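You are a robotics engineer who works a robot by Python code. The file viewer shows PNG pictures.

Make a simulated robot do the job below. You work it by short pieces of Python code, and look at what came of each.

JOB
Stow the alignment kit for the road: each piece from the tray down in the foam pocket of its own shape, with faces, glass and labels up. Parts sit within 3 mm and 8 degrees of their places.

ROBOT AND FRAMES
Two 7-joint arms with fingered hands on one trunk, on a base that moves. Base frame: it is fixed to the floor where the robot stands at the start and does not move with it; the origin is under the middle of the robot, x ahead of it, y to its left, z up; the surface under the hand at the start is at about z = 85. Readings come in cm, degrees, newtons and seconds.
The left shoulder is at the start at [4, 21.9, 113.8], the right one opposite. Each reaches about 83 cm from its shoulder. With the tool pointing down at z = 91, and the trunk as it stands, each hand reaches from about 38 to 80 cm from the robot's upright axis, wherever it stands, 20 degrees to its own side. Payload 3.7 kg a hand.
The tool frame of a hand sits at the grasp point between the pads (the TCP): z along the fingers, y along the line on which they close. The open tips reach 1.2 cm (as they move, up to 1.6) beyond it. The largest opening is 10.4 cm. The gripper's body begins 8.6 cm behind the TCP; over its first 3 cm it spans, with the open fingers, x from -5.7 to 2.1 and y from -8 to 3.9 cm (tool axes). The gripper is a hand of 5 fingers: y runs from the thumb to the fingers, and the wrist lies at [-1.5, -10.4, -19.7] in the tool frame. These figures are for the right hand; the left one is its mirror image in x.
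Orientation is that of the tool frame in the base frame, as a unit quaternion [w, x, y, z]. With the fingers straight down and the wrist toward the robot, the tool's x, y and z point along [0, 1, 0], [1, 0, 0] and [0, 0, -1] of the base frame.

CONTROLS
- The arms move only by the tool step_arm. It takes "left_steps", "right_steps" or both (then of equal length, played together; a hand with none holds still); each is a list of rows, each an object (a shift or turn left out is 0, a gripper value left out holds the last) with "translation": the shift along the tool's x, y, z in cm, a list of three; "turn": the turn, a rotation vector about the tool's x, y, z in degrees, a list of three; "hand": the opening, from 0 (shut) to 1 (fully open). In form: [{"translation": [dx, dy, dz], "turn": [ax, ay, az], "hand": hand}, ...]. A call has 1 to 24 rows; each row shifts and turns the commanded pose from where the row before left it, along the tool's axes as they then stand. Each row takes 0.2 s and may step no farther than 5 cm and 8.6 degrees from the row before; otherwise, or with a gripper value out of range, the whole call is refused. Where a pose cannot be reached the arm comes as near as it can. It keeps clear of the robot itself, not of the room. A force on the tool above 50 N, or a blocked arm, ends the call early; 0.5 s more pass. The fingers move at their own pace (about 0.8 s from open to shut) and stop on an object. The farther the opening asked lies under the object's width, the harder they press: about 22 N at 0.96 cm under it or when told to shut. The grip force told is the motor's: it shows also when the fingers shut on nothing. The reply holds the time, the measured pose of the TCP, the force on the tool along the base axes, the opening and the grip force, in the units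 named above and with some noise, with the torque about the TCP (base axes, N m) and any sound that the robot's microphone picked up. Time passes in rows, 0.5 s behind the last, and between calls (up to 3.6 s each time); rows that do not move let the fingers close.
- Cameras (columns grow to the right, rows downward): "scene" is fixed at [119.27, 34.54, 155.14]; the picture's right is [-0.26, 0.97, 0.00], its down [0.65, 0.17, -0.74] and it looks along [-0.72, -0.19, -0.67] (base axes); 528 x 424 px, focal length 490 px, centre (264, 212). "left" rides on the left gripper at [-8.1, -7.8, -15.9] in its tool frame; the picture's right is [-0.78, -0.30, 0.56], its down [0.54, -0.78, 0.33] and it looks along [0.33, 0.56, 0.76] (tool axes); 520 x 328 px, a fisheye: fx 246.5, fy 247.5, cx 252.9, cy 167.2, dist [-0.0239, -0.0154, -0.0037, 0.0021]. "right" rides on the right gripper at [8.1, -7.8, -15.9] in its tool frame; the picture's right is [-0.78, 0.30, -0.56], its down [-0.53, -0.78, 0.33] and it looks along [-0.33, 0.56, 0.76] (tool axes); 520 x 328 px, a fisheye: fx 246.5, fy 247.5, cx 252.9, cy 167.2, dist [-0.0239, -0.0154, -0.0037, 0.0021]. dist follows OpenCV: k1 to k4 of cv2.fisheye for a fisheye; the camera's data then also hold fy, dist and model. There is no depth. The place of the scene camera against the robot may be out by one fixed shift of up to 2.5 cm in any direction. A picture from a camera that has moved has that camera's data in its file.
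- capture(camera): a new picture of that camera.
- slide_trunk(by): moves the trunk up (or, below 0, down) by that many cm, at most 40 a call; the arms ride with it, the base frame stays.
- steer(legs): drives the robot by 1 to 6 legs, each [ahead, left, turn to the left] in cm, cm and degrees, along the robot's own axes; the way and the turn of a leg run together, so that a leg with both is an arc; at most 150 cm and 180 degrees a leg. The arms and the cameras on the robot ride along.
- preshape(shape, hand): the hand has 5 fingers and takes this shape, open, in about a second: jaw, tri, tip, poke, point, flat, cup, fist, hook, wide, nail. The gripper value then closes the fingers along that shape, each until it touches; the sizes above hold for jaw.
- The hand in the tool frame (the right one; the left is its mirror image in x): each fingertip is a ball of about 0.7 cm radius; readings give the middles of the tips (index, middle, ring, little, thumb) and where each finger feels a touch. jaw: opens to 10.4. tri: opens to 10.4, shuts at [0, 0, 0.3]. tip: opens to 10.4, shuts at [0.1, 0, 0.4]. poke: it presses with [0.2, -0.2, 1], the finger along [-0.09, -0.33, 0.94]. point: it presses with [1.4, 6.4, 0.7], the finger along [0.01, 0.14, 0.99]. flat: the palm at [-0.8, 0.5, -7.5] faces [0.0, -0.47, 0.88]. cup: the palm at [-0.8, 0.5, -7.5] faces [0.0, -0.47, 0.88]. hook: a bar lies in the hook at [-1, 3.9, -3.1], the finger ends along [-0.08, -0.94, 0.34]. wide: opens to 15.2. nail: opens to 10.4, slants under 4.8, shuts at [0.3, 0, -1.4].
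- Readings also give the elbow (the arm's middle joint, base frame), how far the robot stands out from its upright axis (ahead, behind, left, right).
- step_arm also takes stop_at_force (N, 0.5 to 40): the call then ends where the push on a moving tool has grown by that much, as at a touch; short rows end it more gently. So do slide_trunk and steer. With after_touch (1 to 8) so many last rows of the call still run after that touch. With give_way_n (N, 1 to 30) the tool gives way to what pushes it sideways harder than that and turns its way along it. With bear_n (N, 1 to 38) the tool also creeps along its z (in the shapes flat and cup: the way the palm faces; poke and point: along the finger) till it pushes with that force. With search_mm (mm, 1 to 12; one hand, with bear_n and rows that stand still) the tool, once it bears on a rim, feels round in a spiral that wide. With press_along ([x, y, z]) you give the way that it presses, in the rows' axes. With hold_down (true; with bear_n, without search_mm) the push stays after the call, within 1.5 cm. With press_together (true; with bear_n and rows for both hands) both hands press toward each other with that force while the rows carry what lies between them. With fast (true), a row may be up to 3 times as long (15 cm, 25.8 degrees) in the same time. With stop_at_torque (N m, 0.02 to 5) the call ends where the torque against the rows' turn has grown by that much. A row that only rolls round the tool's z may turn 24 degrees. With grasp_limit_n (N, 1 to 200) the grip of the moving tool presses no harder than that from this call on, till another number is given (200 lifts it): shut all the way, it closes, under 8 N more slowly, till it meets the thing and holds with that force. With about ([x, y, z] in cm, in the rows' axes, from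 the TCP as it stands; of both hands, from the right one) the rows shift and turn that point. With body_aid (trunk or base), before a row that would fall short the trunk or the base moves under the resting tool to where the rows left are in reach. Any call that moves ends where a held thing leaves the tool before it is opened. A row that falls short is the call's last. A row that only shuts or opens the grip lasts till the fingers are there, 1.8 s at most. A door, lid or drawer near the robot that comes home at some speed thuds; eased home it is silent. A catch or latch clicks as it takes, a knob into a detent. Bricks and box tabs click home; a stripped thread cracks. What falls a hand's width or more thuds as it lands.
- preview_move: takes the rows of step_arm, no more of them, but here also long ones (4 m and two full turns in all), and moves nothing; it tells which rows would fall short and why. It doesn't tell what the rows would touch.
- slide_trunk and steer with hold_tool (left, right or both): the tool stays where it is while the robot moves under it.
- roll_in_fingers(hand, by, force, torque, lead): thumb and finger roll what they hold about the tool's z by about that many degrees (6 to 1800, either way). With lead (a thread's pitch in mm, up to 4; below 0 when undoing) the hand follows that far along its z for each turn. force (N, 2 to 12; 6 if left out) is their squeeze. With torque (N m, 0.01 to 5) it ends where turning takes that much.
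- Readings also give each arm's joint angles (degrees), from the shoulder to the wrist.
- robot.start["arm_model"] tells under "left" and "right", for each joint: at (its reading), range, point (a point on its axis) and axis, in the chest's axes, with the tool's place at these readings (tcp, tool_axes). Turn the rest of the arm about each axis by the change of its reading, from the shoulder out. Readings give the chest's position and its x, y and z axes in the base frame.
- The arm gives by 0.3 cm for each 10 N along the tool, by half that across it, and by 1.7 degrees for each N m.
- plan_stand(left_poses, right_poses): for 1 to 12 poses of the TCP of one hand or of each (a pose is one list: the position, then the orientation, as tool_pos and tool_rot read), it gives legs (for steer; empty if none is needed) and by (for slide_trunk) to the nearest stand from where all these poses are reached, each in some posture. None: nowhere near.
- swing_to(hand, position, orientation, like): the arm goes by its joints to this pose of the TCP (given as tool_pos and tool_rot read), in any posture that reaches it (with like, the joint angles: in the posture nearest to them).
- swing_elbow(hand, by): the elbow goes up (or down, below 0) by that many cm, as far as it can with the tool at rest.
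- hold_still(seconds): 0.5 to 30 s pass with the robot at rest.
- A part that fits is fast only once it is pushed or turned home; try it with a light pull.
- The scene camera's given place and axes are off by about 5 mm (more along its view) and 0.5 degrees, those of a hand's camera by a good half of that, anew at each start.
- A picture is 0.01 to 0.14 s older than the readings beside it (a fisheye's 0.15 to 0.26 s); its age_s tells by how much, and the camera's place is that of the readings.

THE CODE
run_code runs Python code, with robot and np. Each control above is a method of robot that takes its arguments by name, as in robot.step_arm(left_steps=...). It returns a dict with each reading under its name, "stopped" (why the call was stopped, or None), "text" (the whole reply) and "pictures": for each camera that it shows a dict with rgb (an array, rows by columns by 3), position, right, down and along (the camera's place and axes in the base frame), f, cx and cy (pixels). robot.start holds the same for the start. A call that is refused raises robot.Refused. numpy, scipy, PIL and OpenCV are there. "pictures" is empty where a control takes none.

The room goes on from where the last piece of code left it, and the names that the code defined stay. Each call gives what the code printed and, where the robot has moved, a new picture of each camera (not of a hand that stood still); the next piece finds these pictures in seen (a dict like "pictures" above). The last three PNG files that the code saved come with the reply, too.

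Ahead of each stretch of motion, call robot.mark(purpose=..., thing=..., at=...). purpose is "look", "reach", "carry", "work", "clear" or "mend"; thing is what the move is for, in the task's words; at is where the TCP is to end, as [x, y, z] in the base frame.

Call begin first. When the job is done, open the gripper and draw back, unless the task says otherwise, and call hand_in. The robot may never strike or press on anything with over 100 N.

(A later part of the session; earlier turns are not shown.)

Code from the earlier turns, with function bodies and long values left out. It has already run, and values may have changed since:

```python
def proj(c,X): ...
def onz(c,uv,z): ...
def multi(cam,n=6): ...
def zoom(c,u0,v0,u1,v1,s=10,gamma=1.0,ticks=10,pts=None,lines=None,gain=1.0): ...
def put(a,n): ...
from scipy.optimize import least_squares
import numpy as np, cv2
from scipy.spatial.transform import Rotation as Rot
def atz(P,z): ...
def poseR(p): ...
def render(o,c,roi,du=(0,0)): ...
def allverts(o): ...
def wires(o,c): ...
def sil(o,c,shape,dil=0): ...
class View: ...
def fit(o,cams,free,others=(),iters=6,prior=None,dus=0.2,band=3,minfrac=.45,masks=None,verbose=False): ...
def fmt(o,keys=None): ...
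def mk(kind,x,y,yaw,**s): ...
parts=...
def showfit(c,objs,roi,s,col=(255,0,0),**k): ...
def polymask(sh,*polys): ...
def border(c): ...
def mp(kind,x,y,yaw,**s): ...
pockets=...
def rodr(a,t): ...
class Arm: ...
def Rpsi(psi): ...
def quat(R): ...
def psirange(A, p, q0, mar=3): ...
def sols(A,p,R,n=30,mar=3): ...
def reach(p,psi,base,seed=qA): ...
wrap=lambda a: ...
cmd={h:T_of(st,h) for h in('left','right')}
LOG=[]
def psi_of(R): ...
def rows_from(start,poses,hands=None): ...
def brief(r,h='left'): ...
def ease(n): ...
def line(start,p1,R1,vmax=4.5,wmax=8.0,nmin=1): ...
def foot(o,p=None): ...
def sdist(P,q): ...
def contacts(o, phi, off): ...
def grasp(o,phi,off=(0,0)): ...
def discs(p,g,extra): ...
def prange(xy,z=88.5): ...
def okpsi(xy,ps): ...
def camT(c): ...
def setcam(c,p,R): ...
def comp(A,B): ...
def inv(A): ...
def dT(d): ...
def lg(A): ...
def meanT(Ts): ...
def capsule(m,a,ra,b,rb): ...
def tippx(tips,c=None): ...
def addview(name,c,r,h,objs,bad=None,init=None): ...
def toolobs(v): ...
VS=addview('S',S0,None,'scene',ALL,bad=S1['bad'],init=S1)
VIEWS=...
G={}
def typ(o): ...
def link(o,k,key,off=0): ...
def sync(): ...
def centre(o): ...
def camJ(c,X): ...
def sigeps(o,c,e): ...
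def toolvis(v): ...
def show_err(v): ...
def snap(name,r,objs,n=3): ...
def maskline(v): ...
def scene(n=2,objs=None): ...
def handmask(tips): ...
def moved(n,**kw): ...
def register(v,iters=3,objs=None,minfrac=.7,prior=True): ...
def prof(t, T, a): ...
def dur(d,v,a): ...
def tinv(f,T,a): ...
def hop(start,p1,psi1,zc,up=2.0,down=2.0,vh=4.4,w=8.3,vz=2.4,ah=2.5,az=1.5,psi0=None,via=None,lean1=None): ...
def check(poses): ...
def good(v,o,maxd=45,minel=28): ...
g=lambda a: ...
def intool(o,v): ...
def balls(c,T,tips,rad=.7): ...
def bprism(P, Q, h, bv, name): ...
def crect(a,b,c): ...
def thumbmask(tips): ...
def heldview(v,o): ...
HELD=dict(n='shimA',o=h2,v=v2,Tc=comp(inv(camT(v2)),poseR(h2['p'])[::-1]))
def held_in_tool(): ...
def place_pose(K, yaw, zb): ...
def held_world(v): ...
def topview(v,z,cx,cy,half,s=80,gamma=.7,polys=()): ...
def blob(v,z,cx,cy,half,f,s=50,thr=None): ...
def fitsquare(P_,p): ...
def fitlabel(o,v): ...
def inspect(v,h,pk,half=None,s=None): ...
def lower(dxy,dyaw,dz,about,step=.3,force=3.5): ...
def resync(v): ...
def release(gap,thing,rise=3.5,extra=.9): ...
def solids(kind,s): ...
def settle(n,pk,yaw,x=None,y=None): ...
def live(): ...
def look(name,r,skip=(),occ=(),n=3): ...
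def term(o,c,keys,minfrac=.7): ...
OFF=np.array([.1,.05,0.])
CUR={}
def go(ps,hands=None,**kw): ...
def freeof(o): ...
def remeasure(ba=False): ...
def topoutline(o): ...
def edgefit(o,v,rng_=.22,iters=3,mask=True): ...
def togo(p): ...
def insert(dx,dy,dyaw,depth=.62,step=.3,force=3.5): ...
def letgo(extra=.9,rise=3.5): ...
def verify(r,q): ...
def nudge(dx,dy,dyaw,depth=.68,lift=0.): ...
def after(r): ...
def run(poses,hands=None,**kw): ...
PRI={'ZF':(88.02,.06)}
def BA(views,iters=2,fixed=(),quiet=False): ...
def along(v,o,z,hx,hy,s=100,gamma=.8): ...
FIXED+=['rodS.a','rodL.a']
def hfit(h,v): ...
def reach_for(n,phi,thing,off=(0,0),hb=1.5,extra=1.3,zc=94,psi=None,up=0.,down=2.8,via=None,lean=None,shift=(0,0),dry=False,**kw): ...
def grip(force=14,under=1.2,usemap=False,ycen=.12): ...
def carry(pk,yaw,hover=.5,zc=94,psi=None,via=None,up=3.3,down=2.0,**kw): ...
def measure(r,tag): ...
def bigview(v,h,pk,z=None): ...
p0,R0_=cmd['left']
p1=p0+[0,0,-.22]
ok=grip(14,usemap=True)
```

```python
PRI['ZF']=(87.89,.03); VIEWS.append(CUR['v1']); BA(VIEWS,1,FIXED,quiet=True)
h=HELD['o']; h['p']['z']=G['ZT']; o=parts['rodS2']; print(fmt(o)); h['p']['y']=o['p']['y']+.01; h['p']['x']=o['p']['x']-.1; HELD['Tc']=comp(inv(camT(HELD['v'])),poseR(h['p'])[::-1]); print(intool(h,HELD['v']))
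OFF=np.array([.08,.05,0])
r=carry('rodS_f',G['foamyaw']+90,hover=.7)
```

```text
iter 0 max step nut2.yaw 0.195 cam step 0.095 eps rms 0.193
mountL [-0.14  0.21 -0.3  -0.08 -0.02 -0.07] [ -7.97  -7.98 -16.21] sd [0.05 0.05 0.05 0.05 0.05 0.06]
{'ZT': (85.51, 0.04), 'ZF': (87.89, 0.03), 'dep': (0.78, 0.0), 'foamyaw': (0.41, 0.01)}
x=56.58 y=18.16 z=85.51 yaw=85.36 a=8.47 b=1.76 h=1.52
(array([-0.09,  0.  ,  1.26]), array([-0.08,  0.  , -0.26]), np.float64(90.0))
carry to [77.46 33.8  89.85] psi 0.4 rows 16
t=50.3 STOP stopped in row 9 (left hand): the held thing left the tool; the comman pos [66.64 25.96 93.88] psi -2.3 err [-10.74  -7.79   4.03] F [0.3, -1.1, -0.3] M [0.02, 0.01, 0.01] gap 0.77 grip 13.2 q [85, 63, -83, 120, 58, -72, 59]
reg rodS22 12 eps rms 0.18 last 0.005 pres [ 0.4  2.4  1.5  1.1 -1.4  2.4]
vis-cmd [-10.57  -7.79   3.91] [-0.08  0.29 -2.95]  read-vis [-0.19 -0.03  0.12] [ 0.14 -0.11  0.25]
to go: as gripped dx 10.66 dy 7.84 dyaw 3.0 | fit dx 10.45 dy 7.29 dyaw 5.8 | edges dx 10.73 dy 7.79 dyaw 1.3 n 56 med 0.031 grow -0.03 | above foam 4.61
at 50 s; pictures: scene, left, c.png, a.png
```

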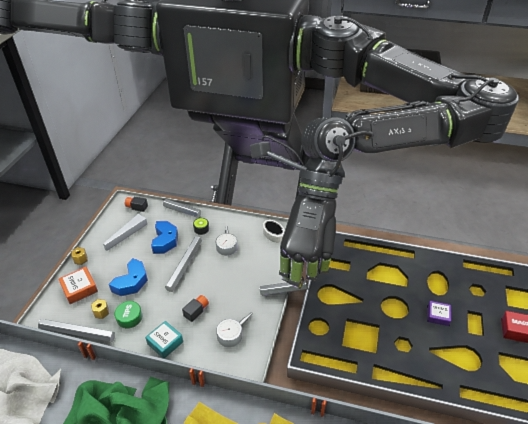

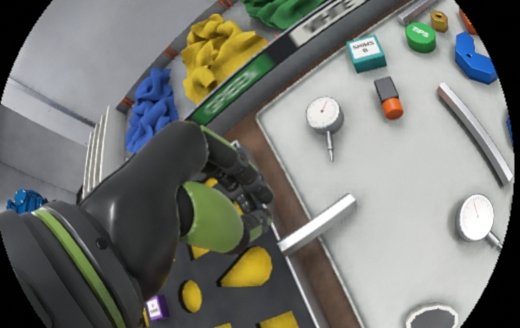

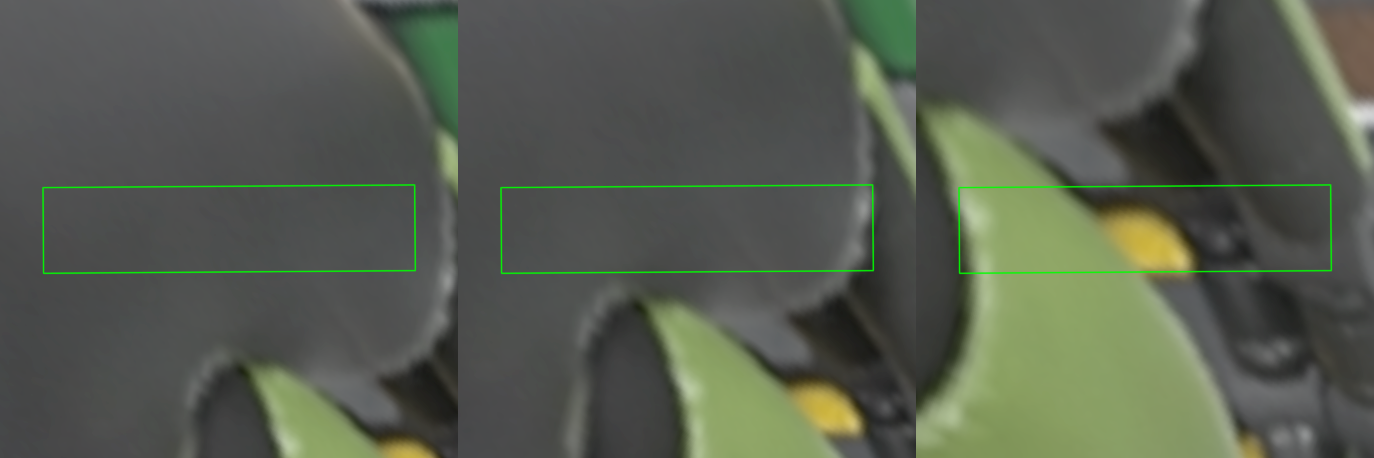

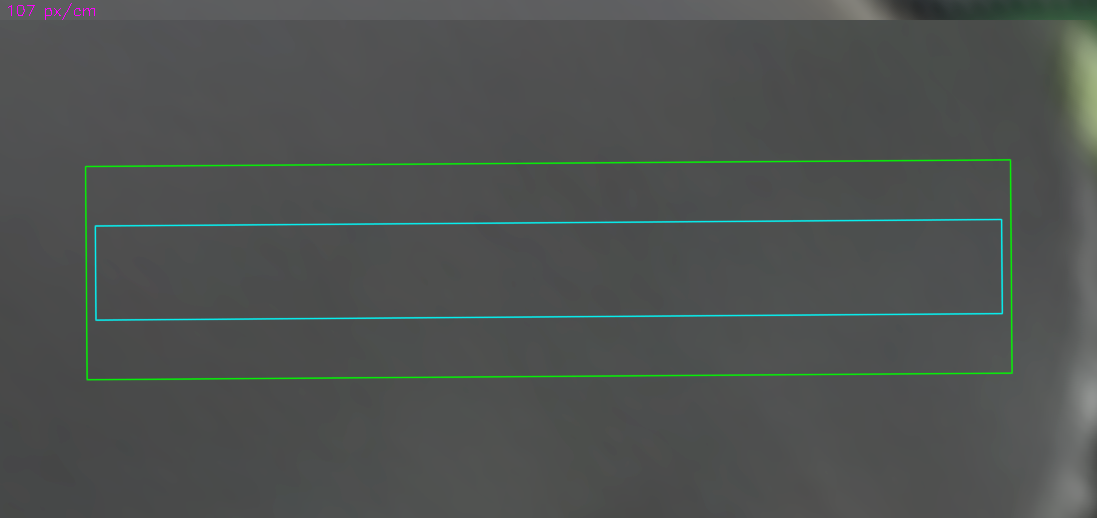

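```python
print(r['text'][:200], '...', r['text'][-400:])
c,_=multi('left',4); print(c['age_s'])
v=look('drop',r,skip=[parts['rodS2']]); register(v,5); s=scene(); VD=v
T=toolvis(v); To=toolobs(v); print(T[0],psi_of(T[1]),To[0],psi_of(To[1]))
put(zoom(v,250,170,380,280,9,gamma=.8),'a.png'); put(zoom(s,245,262,325,312,14,gamma=.8),'b.png')
d=np.abs(s['rgb']-VS['rgb']).max(2); put(zoom(np.dstack([d*3]*3),20,180,528,424,2.5,ticks=0),'c.png')
```

```text
t: 50.3
left_tool_pos: [66.64, 25.96, 93.88]
left_tool_rot: [-0.001, 0.721, 0.693, 0.0]
left_wrist_force: [0.3, -1.1, -0.3]
left_moment: [0.02, 0.01, 0.01]
left_finger_gap: 0.77
left_gripper_force: 13 ... t joints allow a turn about the tool's z of: [210.0, -140.0]
trunk travel left (down, up): [-37.0, 10.2]
robot x, y, heading: [18.71, 2.19, -0.1]
stands out: [52.9, 36.3, 56.0, 59.2]
chest position: [18.64, 1.8, 113.22]
chest axes: [[1.0, 0.0, -0.0004], [0.0, 1.0, 0.0011], [0.0004, -0.0011, 1.0]]
stopped in row 9 (left hand): the held thing left the tool; the commanded pose is now the measured one
0.196
reg drop 12 eps rms 0.18 last 0.006 pres [ 0.4  2.4  1.5  1.1 -1.4  2.4]
[66.80060811 25.96302407 93.76185796] -2.538191717346638 [66.60924225 25.93729728 93.88043356] -2.2903745899528816
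at 50 s; pictures: a.png, b.png, c.png
```

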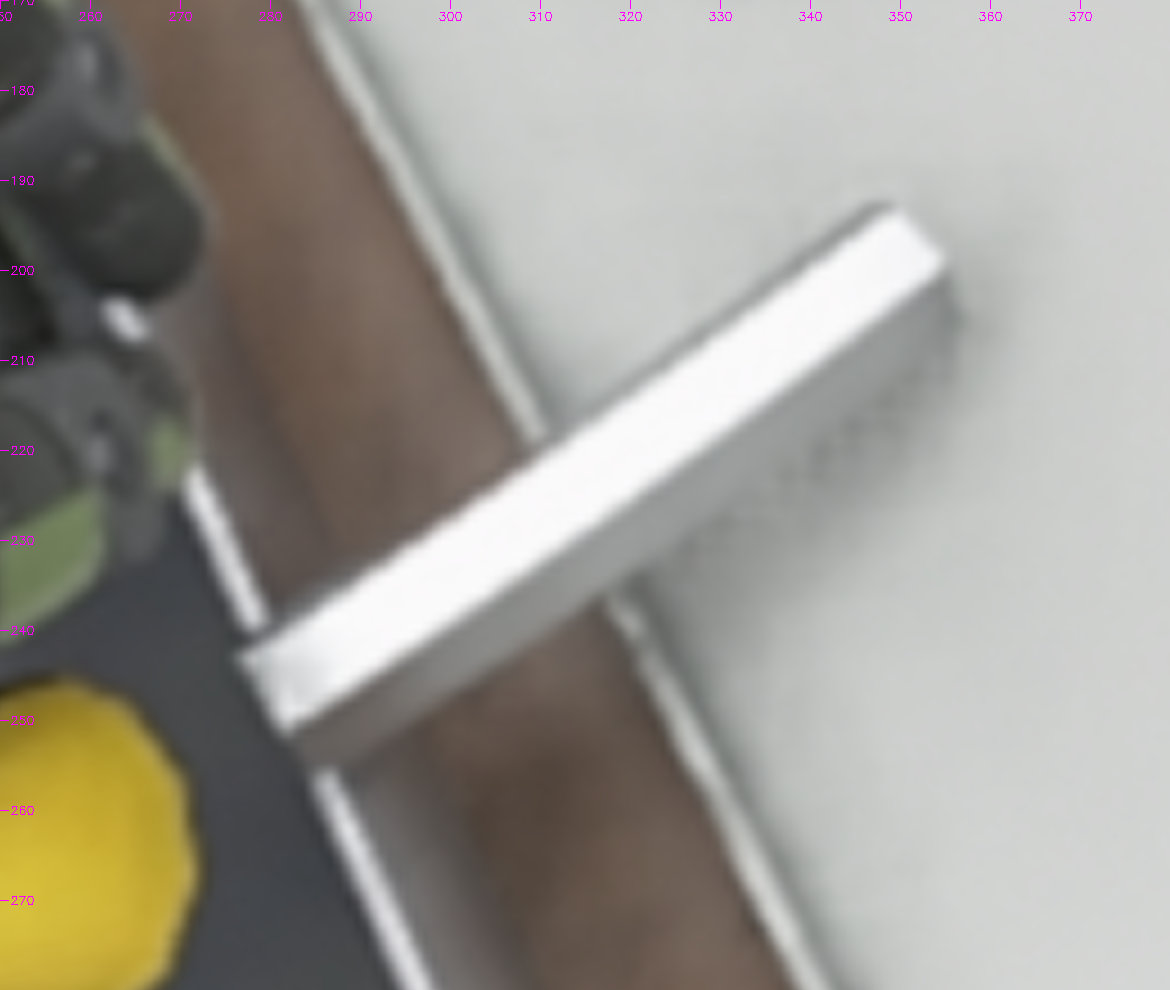

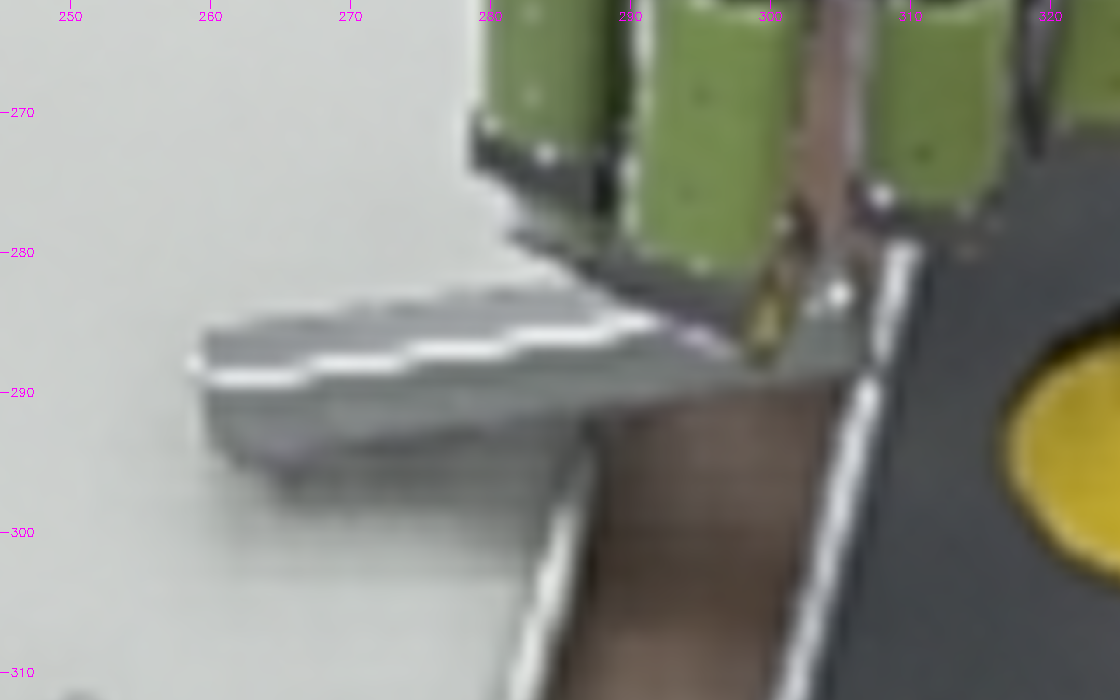

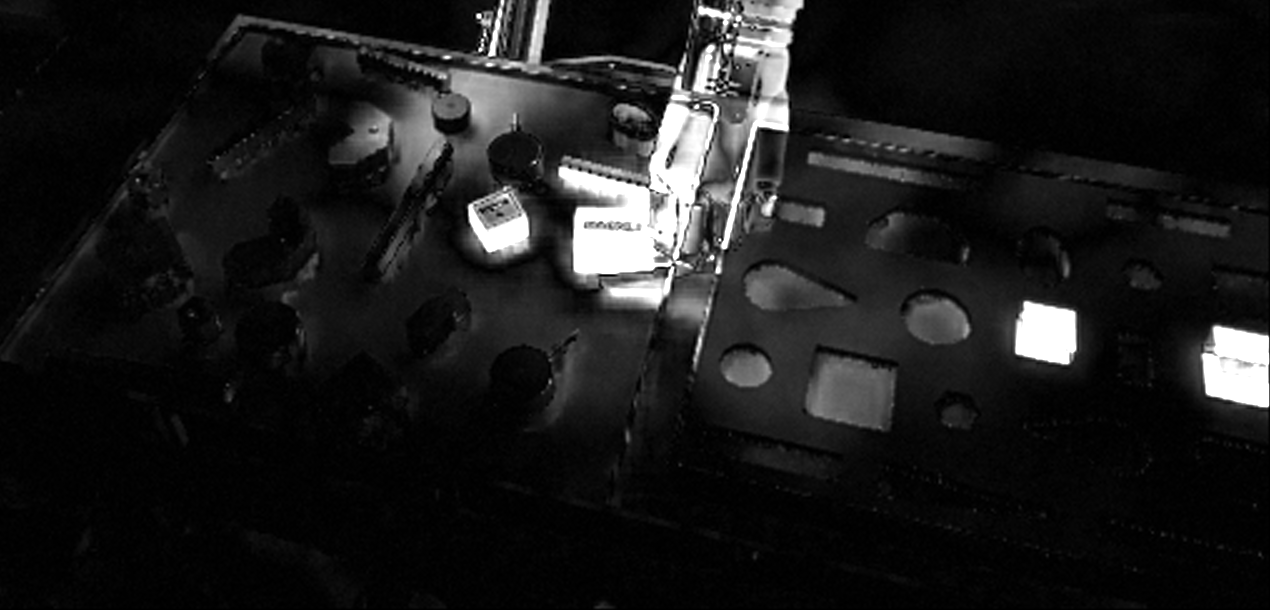

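```python
def rodpose(x):
    R=Rot.from_euler('ZYX',[x[3],-x[4],x[5]],degrees=True).as_matrix(); return R,np.array(x[:3])
def dline(p,a,b): e=(b-a)/np.linalg.norm(b-a); return (p-a)@np.array([e[1],-e[0]])
def resd(x):
    R,t=rodpose(x); L=8.47/2; b=.46
    C=np.array([[-L,-b,1.52],[-L,b,1.52],[L,-b,1.52],[L,b,1.52]])@R.T+t
    u=proj(VD,C); w=proj(s,C)
    return np.r_[(u-[(350,192.8),(355.3,198.5),(276.5,243),(282,251.3)]).ravel(),(w[0]-(259.3,288.8)),(w[1]-(259.8,285.6))*.5,dline(np.array([290,285.]),w[0],w[2]),dline(np.array([275,287.2]),w[0],w[2]),x[5]*.1]
sol=least_squares(resd,[65,23.6,86.2,95,9,0]); x=sol.x; print(np.round(x,2),np.round(sol.fun,1)); R,t=rodpose(x); print('ends bottom',t-R[:,0]*4.23,t+R[:,0]*4.23)
RODX=x.copy()
for z in(86.0,86.2,86.4): print('rim',z,np.round(onz(VD,[(300,200),(320,238),(330,258)],z)[:,:2],2).tolist(),np.round(onz(s,[(285.5,299),(283,309)],z)[:,:2],2).tolist())
print('case',np.round(onz(VD,[(272,223),(290,264)],88.)[:,:2],2).tolist(),np.round(onz(s,[(307,290),(303,305)],88.)[:,:2],2).tolist())
```

```text
[65.04 23.87 87.   99.3  18.39  0.63] [-0.2 -0.5  0.4  0.5  0.1  0.3 -0.4 -0.1 -0.5  0.5 -0.2 -0.2  0.  -0.1
  0.1]
ends bottom [65.68651325 19.90720856 85.66204716] [64.38874368 27.82972425 88.33059345]
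rim 86.0 [[69.01, 24.58], [64.21, 24.49], [61.86, 24.47]] [[66.27, 24.37], [68.47, 24.44]]
rim 86.2 [[68.93, 24.53], [64.16, 24.44], [61.83, 24.42]] [[66.42, 24.4], [68.61, 24.47]]
rim 86.4 [[68.84, 24.48], [64.12, 24.39], [61.81, 24.37]] [[66.57, 24.43], [68.76, 24.51]]
case [[67.67, 27.82], [62.93, 27.78]] [[64.94, 27.83], [68.25, 27.82]]
at 50 s; pictures: none, as the robot has not moved
```

```python
cmd['left']=(toolobs(VD)[0].copy(),Rpsi(-2.35)); OFF=np.array([.04,.02,0])
R,t=rodpose(np.r_[RODX[:5],0]); ax=t+R[:,2]*.76
Rt=np.stack([R[:,0],np.cross(-R[:,2],R[:,0]),-R[:,2]],1); tg=ax+R[:,2]*.34; print(np.round(tg,2),psi_of(Rt),np.linalg.det(Rt))
pre=tg+R[:,2]*3.0
P_=line(cmd['left'],pre-OFF,Rt,vmax=1.6,wmax=6,nmin=5)+[(tg+R[:,2]*d-OFF,Rt) for d in(2.2,1.2,.4,0,0,0)]
if check(P_):
    robot.mark(purpose='mend',thing='short rod',at=tg.tolist())
    r=run(P_,[.32]*len(P_)); v=look('rodS20b',r,skip=[parts['rodS2']]); register(v,5); show_err(v)
    h=dict(kind='rod',p=dict(parts['rodS2']['p']),name='held'); yaw=RODX[3]; rv=np.degrees(Rot.from_matrix(R@Rot.from_euler('z',-yaw,degrees=True).as_matrix()).as_rotvec())
    h['p'].update(x=t[0],y=t[1],z=t[2],yaw=yaw,rx=rv[0],ry=rv[1]); print(intool(h,v)); CUR['h0']=h
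    put(zoom(v,200,140,340,280,7,gamma=.75,lines=wires(h,v)+balls(v,toolvis(v),v['tips'],.65)),'a.png')
```

```text
[65.09 23.53 88.04] 9.302872734721841 0.9999999999999999
t=53.0  pos [65.05 23.48 88.05] psi 8.9 err [-0.   -0.03  0.01] F [-0.02, 0.14, -0.22] M [0.0, 0.0, 0.02] gap 3.35 grip 0.0 q [83, 45, -94, 120, 43, -97, 77]
reg rodS20b 4 eps rms 0.12 last 0.004 pres [ 0.2 -0.   0.4 -0.6 -0.6  0.3]
vis-cmd [ 0.01  0.03 -0.01] [-0.06  0.23 -0.42]  read-vis [ 0.01 -0.02  0.03] [0.06 0.06 0.05]
(array([-0.01,  0.03,  1.09]), array([-0.01,  0.03, -0.43]), np.float64(90.4))
at 53 s; pictures: scene, left, a.png
```

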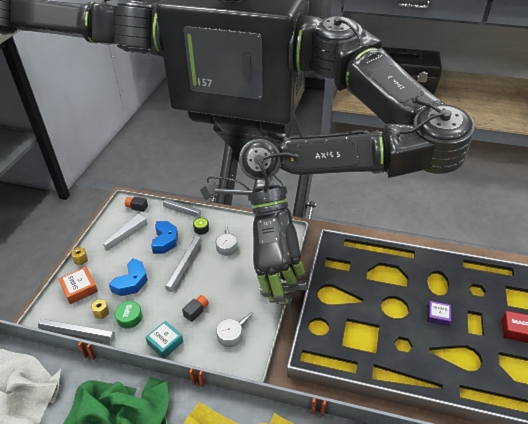

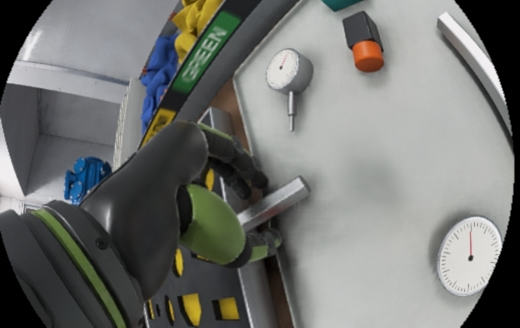

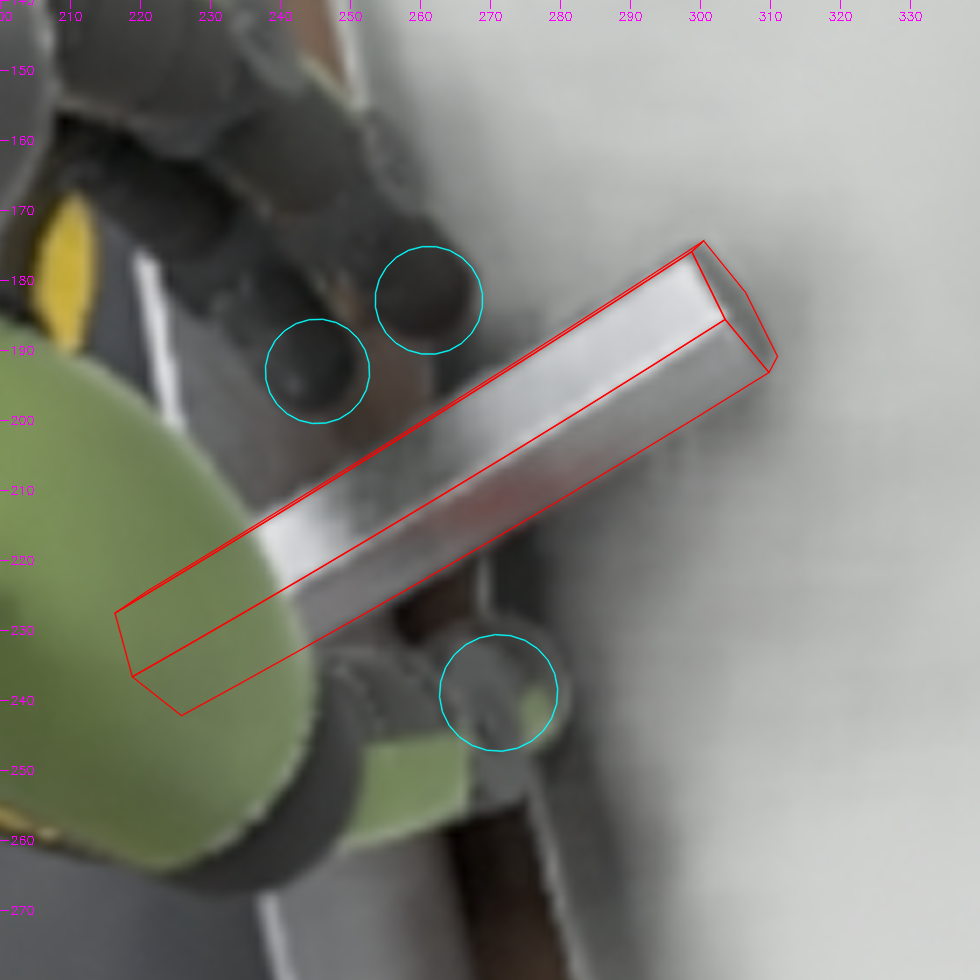

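```python
r=run([cmd['left']],[0.],grasp_limit_n=16); CUR['gap']=1.6; CUR['psi']=9.3
v=look('rodS21b',r,skip=[parts['rodS2']]); register(v,5); show_err(v); h=CUR['h0']
p,info=edgefit(h,v); print(info,{k:round(p[k]-h['p'][k],2) for k in('x','y','yaw')}); h['p'].update(p); print(intool(h,v))
HELD.update(n='rodS2',o=h,v=v,Tc=comp(inv(camT(v)),poseR(h['p'])[::-1])); print(np.round(held_in_tool()[1],3))
put(zoom(v,200,140,340,280,7,gamma=.75,lines=wires(h,v)),'a.png')
```

```text
t=54.3  pos [65.04 23.46 88.08] psi 8.9 err [-0.01 -0.05  0.04] F [0.15, -0.17, 0.4] M [0.03, 0.04, 0.01] gap 1.41 grip 15.8 q [83, 45, -94, 120, 43, -97, 77]
    tips [[-0.94, 1.35, 0.43], [0.87, 1.33, 0.45], [-0.04, -1.6, 0.29]] touch [[-0.81, 0.78, 0.33], [0.92, 0.83, 0.41], None, None, [0.08, -1.07, 0.54]]
reg rodS21b 4 eps rms 0.17 last 0.003 pres [ 0.1  0.3  0.5 -0.8 -0.9  0.7]
vis-cmd [0.02 0.01 0.02] [-0.08  0.22 -0.47]  read-vis [-0.02 -0.03  0.04] [0.08 0.07 0.09]
n 96 med 0.017 grow 0.03 {'x': np.float64(-0.18), 'y': np.float64(-0.0), 'yaw': np.float64(-1.33)}
(array([ 0.03, -0.16,  1.13]), array([ 0.03, -0.16, -0.39]), np.float64(89.1))
[[ 1.     0.014 -0.001]
 [ 0.014 -1.    -0.001]
 [-0.001  0.001 -1.   ]]
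at 54 s; pictures: scene, left, a.png
```

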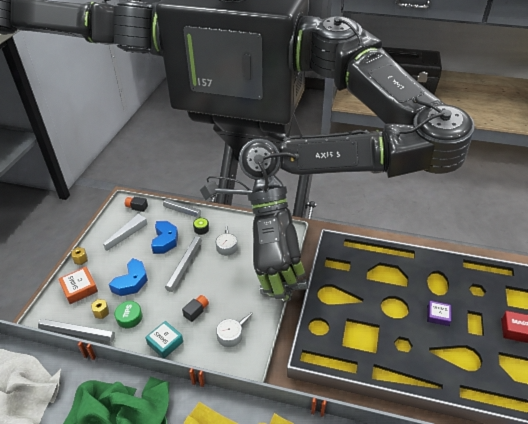

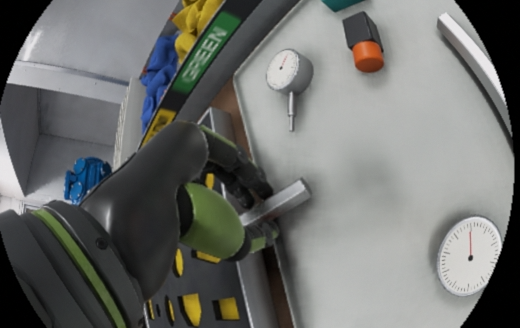

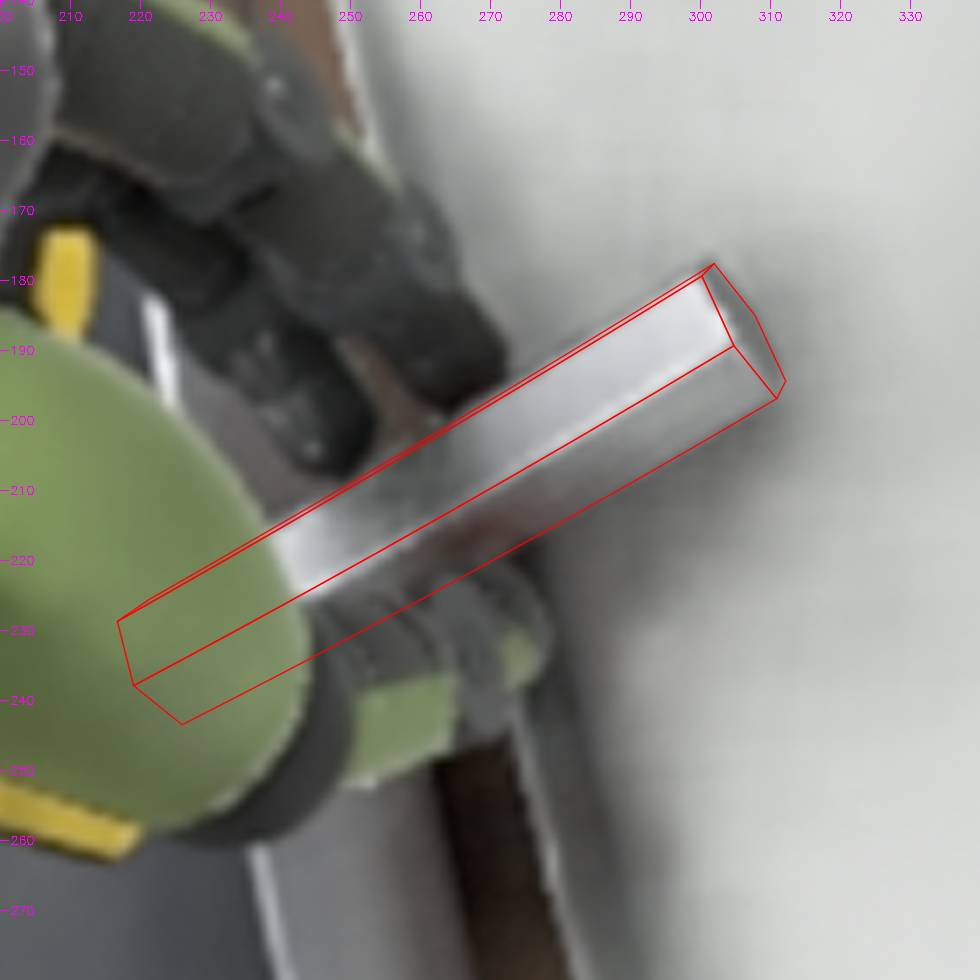

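```python
def carry(pk,yaw,hover=.5,zc=94,psi=None,via=None,up=3.3,down=2.0,purpose='carry',**kw):
    K=pockets[pk]['p']; tg,a=place_pose(K,yaw,G['ZF']+hover); a=a if psi is None else psi+wrap(a-psi)
    P_=hop(cmd['left'],tg-OFF,a,zc,up=up,down=down,psi0=CUR['psi'],via=via,**kw); P_+=P_[-1:]*3; print('carry to',np.round(tg,2),'psi %.1f'%a,'rows',len(P_))
    if not check(P_): return
    robot.mark(purpose=purpose,thing=CUR['thing'],at=(tg-[0,0,hover+.5]).tolist())
    r=go(P_); CUR.update(pk=pk,yaw=yaw,psi=a)
    if r['stopped']: print(r['text']); return r
    return measure(r,'2')
def go(ps,hands=None,**kw):
    if len(ps)<=24: return run(ps,hands,**kw)
    k=len(ps)//2; r=run(ps[:k],None if hands is None else hands[:k],**kw)
    if r['stopped']: return r
    return run(ps[k:],None if hands is None else hands[k:],**kw)
r=carry('rodS_f',G['foamyaw']+90,hover=.75,zc=92,up=3.0,down=1.0,vh=3.2,vz=1.8)
```

```text
carry to [77.62 33.69 89.76] psi 1.2 rows 15
t=56.2 STOP stopped in row 7 (left hand): the held thing left the tool; the comman pos [68.81 26.54 92.15] psi 6.7 err [-8.77 -7.13  2.39] F [-1.4, -0.1, 0.8] M [0.01, 0.01, -0.01] gap 0.0 grip 10.5 q [85, 52, -87, 115, 48, -88, 66]
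t: 56.2
left_tool_pos: [68.81, 26.54, 92.15]
left_tool_rot: [-0.089, 0.661, 0.742, 0.074]
left_wrist_force: [-1.4, -0.1, 0.8]
left_moment: [0.01, 0.01, -0.01]
left_finger_gap: 0.0
left_gripper_force: 10.5
left_shape: tri
left_fingertips: [[-0.96, 0.65, 0.44], [0.9, 0.35, 0.44], [2.54, -0.74, -5.47], [3.63, -0.82, -6.19], [-0.04, -0.61, 0.45]]
left_joint angles: [84.7, 51.7, -87.4, 114.8, 47.9, -88.0, 66.0]
left_elbow: [43.94, 47.64, 111.79]
right_tool_pos: [62.32, -43.37, 111.95]
right_tool_rot: [-0.001, 0.707, 0.707, 0.001]
right_wrist_force: [0.5, -1.1, 0.2]
right_moment: [-0.01, -0.01, -0.02]
right_finger_gap: 10.37
right_gripper_force: 0.0
right_shape: jaw
right_fingertips: [[0.52, 5.88, 0.25], [-1.13, 5.84, 0.38], [-2.8, 5.95, 0.1], [-4.34, 5.72, -1.86], [0.0, -5.95, 0.19]]
right_joint angles: [113.9, 83.6, -81.5, 100.4, -92.3, 85.7, -163.2]
right_elbow: [27.42, -51.07, 116.45]
left joints allow a turn about the tool's z of: [210.0, -120.0]
trunk travel left (down, up): [-37.6, 9.6]
robot x, y, heading: [18.71, 2.19, -0.1]
stands out: [54.7, 35.9, 51.8, 59.3]
chest position: [18.79, 1.9, 113.8]
chest axes: [[1.0, 0.0, -0.0013], [0.0, 1.0, 0.0016], [0.0013, -0.0016, 1.0]]
stopped in row 7 (left hand): the held thing left the tool; the commanded pose is now the measured one
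at 56 s; pictures: scene, left
```

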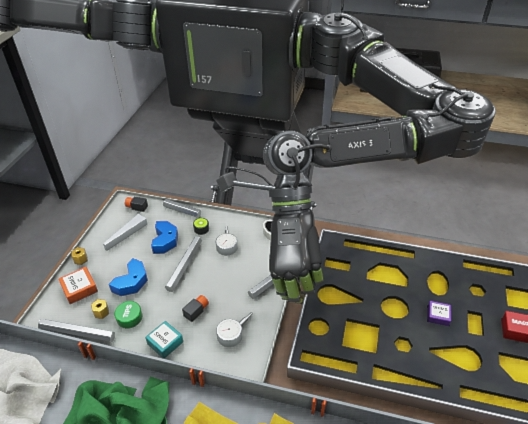

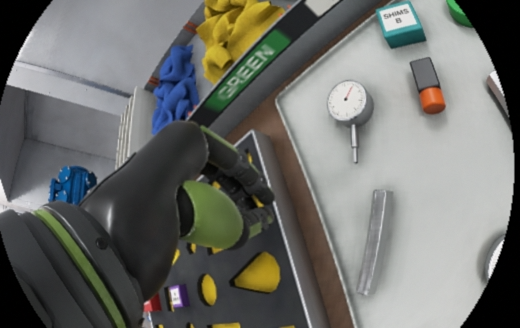

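```python
v=look('drop2',r,skip=[parts['rodS2']]); register(v,5); s=scene(); VD=v
T=toolvis(v); To=toolobs(v); print(T[0],psi_of(T[1]),To[0],psi_of(To[1]))
a=onz(v,[383,191],G['ZT']+1.52); b=onz(v,[364,293],G['ZT']+1.52); print(a,b,np.linalg.norm(a-b))
old,new=moved('rodS2',x=(a+b)[0]/2,y=(a+b)[1]/2,yaw=np.degrees(np.arctan2((b-a)[1],(b-a)[0])))
put(along(v,new,1.52,5.2,1.6,120),'b.png')
put(zoom(v,320,170,420,310,7,gamma=.8,lines=wires(new,v)),'a.png'); put(showfit(s,parts.values(),(140,190,320,365),6),'c.png'); print(fmt(new))
```

```text
reg drop2 5 eps rms 0.16 last 0.001 pres [-0.4  0.7  0.9 -0.3 -0.6  1.2]
[68.92025884 26.48066987 92.07769116] 6.545135457794855 [68.8646118  26.49103484 92.15990385] 6.671679806027012
[66.93544865 18.03585115 87.02656613] [59.91188376 22.41731347 87.02656613] 8.278144465147765
x=63.42 y=20.23 z=85.51 yaw=148.04 a=8.47 b=1.76 h=1.52
at 56 s; pictures: b.png, a.png, c.png
```

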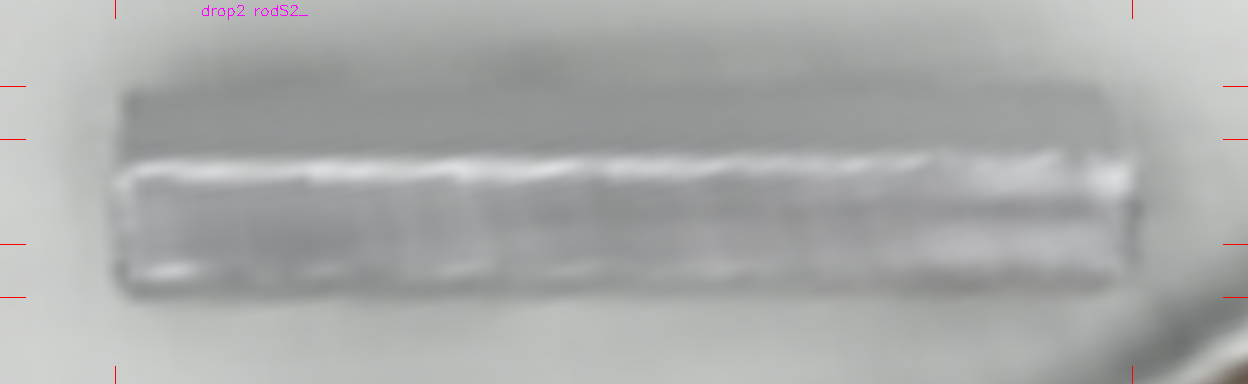

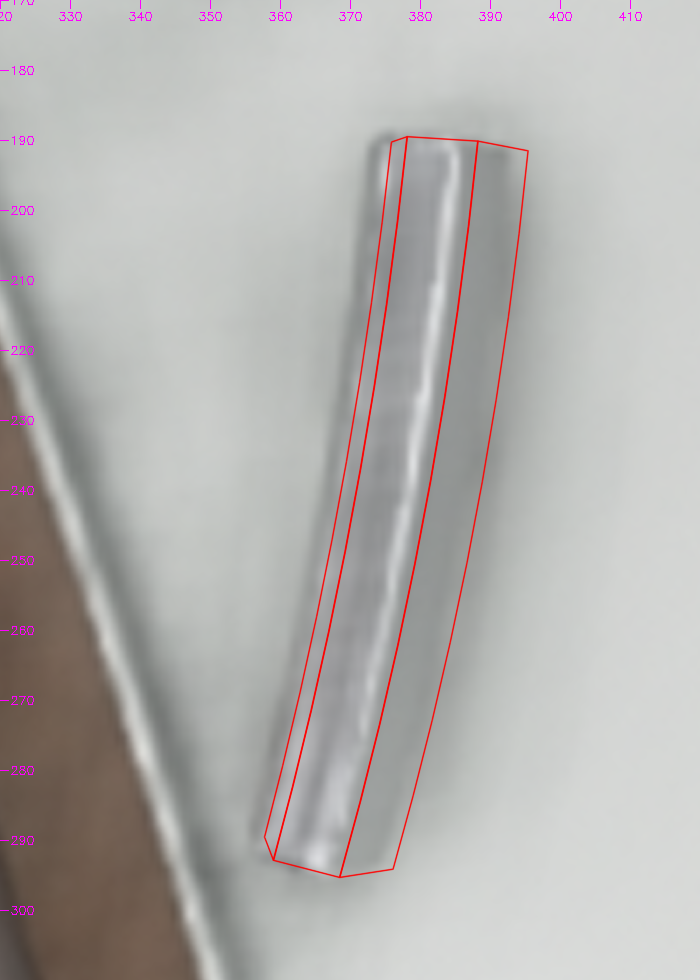

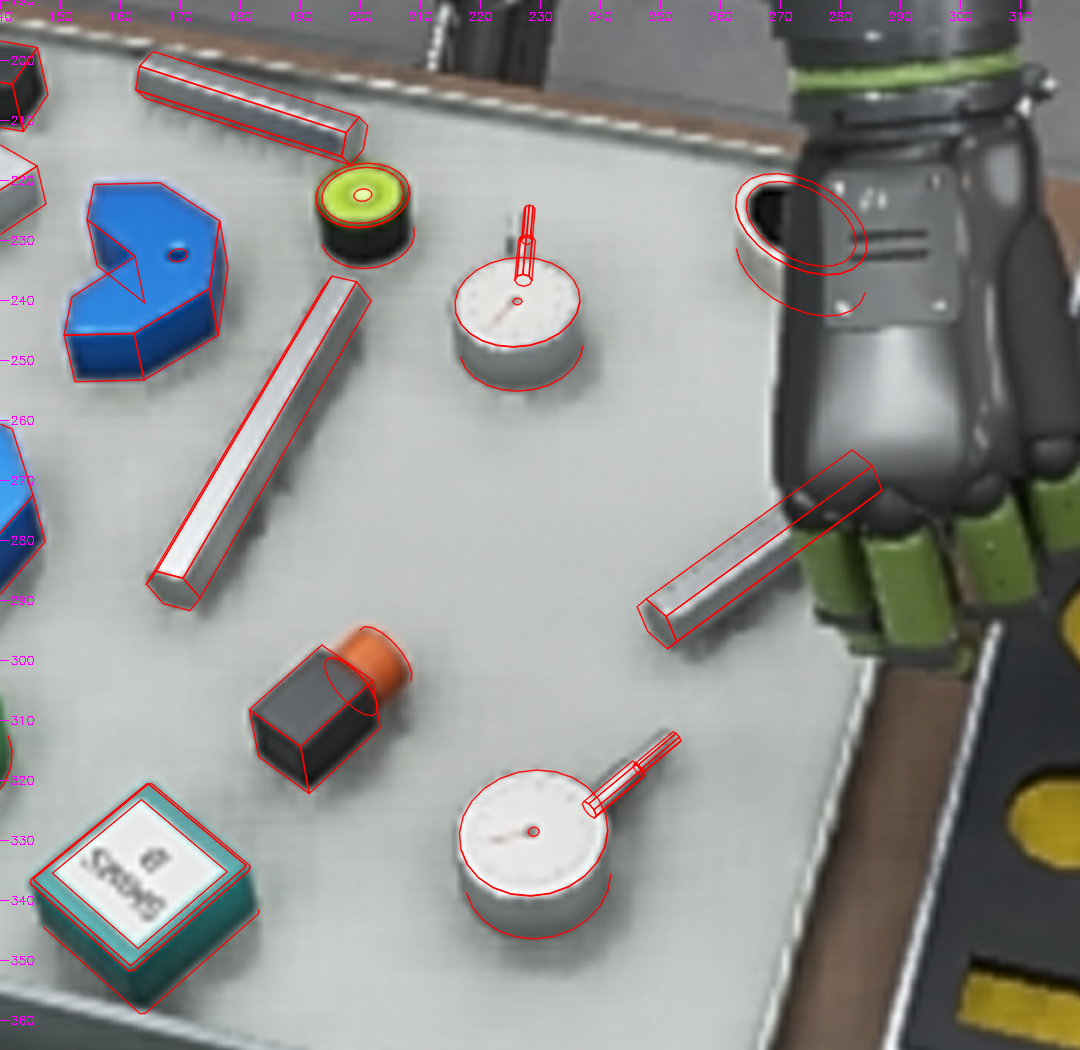

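```python
for k,x in dict(x=63.54,y=20.43,yaw=148.4).items(): G[new['link'][k][0]]=x
sync()
Tm=meanT([toolobs(VD),toolobs(VD),toolvis(VD)]); cmd['left']=Tm; OFF=np.array([.04,.02,0]); CUR['psi']=None
robot.mark(purpose='mend',thing='short rod',at=[63.54,20.43,87.0])
r=robot.preshape(shape='tip',hand='left'); LOG.append(r); print(r['left_fingertips'],r['left_finger_gap'],r['left_tool_pos'],r['left_tool_rot'])
v=look('tipshape',r); register(v,5); show_err(v); put(zoom(v,170,100,340,310,5,gamma=.7,lines=balls(v,toolvis(v),v['tips'],.65)),'a.png')
```

```text
[[-0.16, 5.45, 0.44], [1.07, -0.32, -4.63], [2.47, -0.65, -5.6], [3.63, -0.82, -6.19], [0.02, -5.78, 0.2]] 9.72 [68.79, 26.56, 92.13] [-0.089, 0.661, 0.742, 0.074]
reg tipshape 6 eps rms 0.26 last 0.008 pres [-0.8  0.3  0.1  0.1  0.8 -0.6]
vis-cmd [-0.01 -0.03 -0.02] [ 0.11 -0.01  0.11]  read-vis [-0.03  0.06  0.03] [-0.09  0.   -0.06]
at 59 s; pictures: scene, left, a.png
```

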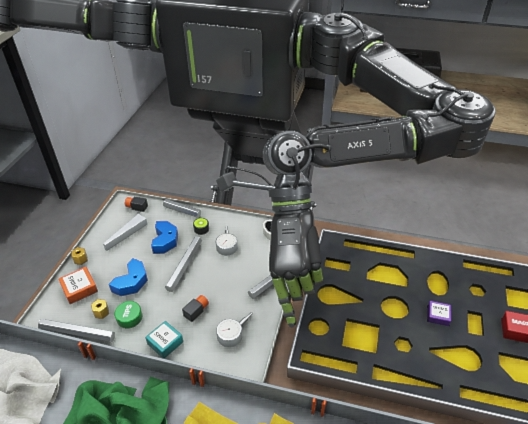

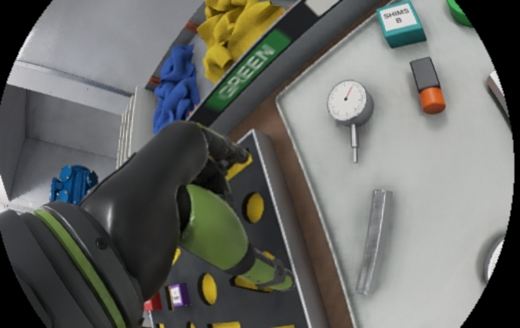

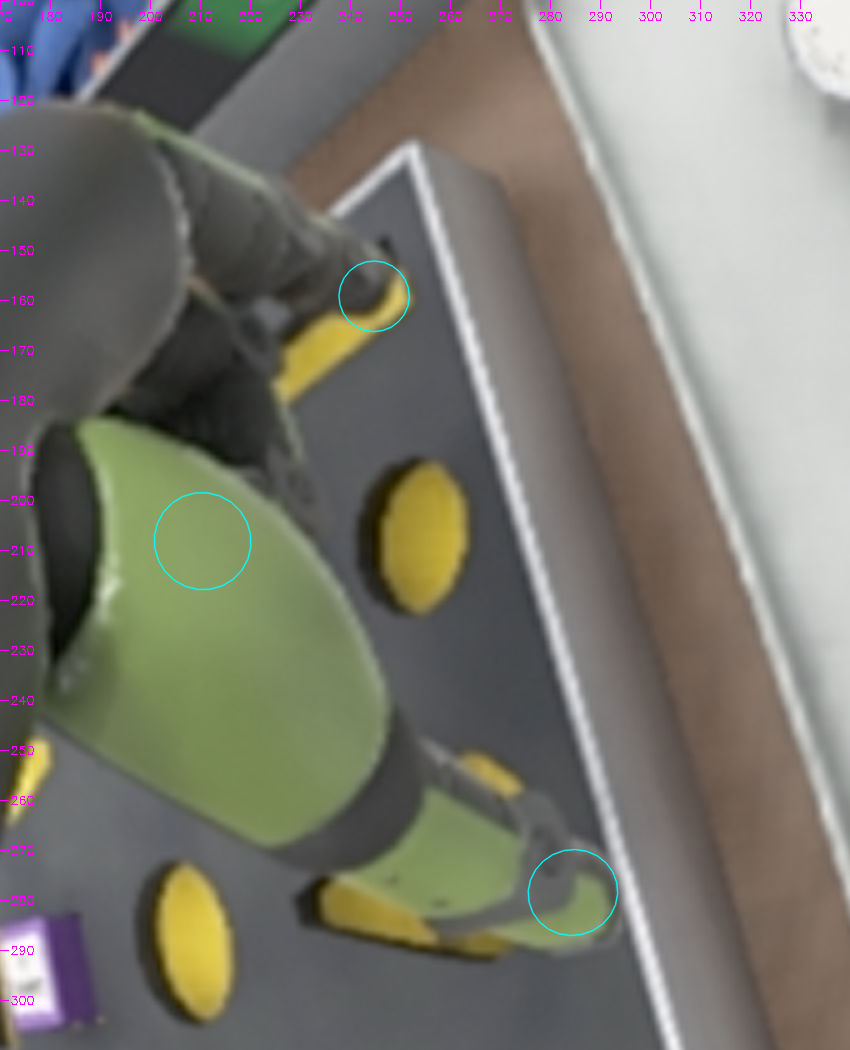

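```python
r=reach_for('rodS2',180,'short rod',hb=1.12,extra=1.4,zc=92.2,down=2.6,shift=(.08,-.05))
h=dict(kind='rod',p=dict(parts['rodS2']['p']),name='held'); v=CUR['v0']; print(intool(h,v),v['tips'])
put(zoom(v,200,120,340,310,6,gamma=.75,lines=wires(h,v)),'a.png')
```

```text
rodS2 w 8.44 psi -31.6 [63.62 20.38 86.99] clear [(1.4, 'dial2'), (4.6, 'clamp2')] rows 11
t=63.6  pos [63.73 20.21 87.07] psi -31.4 err [ 0.15 -0.15  0.08] F [0.88, -0.16, 3.23] M [0.12, 0.2, -0.03] gap 9.59 grip 0.1 q [76, 62, -88, 121, 59, -53, 35]
    tips [[0.05, 5.56, 0.3], [0.93, -0.25, -4.65], [0.0, -5.83, 0.27]] touch [None, None, None, None, [0.59, -6.49, 0.7]]
reg rodS20 10 eps rms 0.14 last 0.006 pres [ 0.4 -0.9 -0.2  0.1 -0.7  0.3]
vis-cmd [0.06 0.01 0.1 ] [0.06 0.02 0.12]  read-vis [ 0.05 -0.06 -0.02] [ 0.06 -0.04  0.03]
   edges n 167 med 0.026 grow -0.01
map x=63.54 y=20.43 yaw=148.40 | seen x=63.61 y=20.46 yaw=149.26 (array([ 0.06, -0.07,  1.58]), array([ 0.06, -0.08,  0.06]), np.float64(180.7))
(array([ 0.  , -0.12,  1.58]), array([ 0.  , -0.12,  0.06]), np.float64(179.9)) [[0.05, 5.56, 0.3], [0.93, -0.25, -4.65], [2.47, -0.65, -5.6], [3.63, -0.82, -6.19], [0.0, -5.83, 0.27]]
at 64 s; pictures: scene, left, a.png
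```

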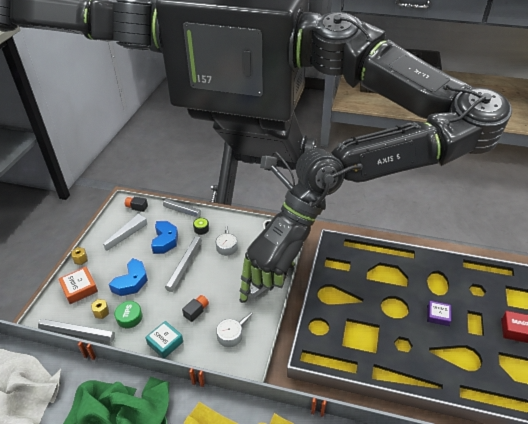

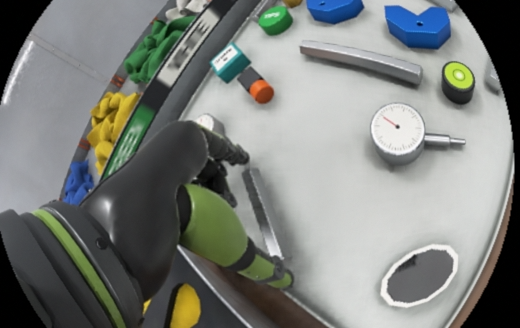

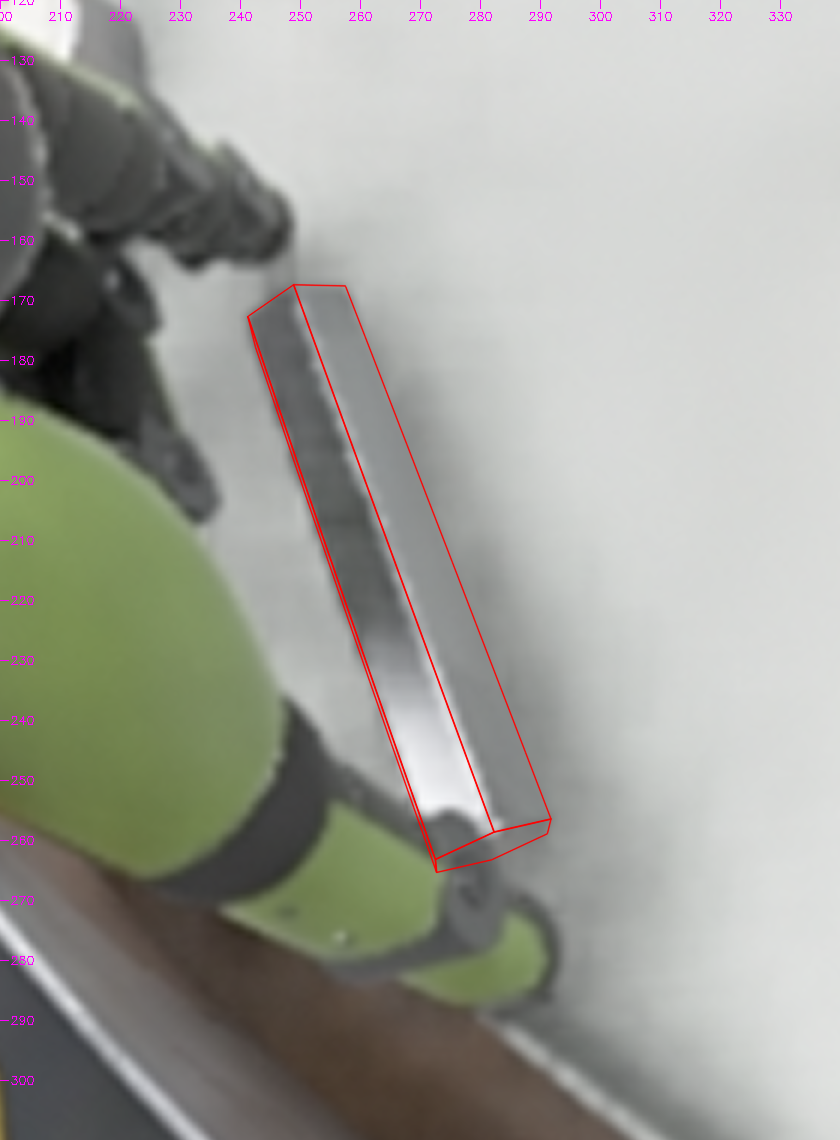

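```python
CUR['h0']=h
ok=grip(10,usemap=True,ycen=.1); v=HELD['v']; h=HELD['o']; p,info=edgefit(h,v); print(info,{k:round(p[k]-h['p'][k],2) for k in('x','y','yaw')})
put(zoom(v,200,120,340,310,6,gamma=.75,lines=wires(h,v)),'b.png')
```

```text
t=64.7  pos [63.52 20.26 86.99] psi -31.4 err [-0.06 -0.1   0.  ] F [-0.37, 0.42, 3.35] M [0.09, 0.12, 0.0] gap 8.96 grip 10.2 q [76, 62, -88, 121, 59, -53, 35]
    tips [[0.04, 4.68, 0.45], [0.96, -0.26, -5.42], [0.02, -4.89, 0.33]] touch [[-0.11, 4.2, 0.16], None, None, None, [0.05, -4.29, -0.04]]
reg rodS21 10 eps rms 0.14 last 0.003 pres [-0.2 -0.3 -0.  -0.3  0.2  0.2]
gripped x=62.52 y=21.06 yaw=148.40 (array([-0.  , -1.24,  1.48]), array([-0.  , -1.24, -0.04]), np.float64(179.8))
n 124 med 0.014 grow -0.02 {'x': np.float64(0.16), 'y': np.float64(-0.02), 'yaw': np.float64(-0.01)}
at 65 s; pictures: scene, left, b.png
```

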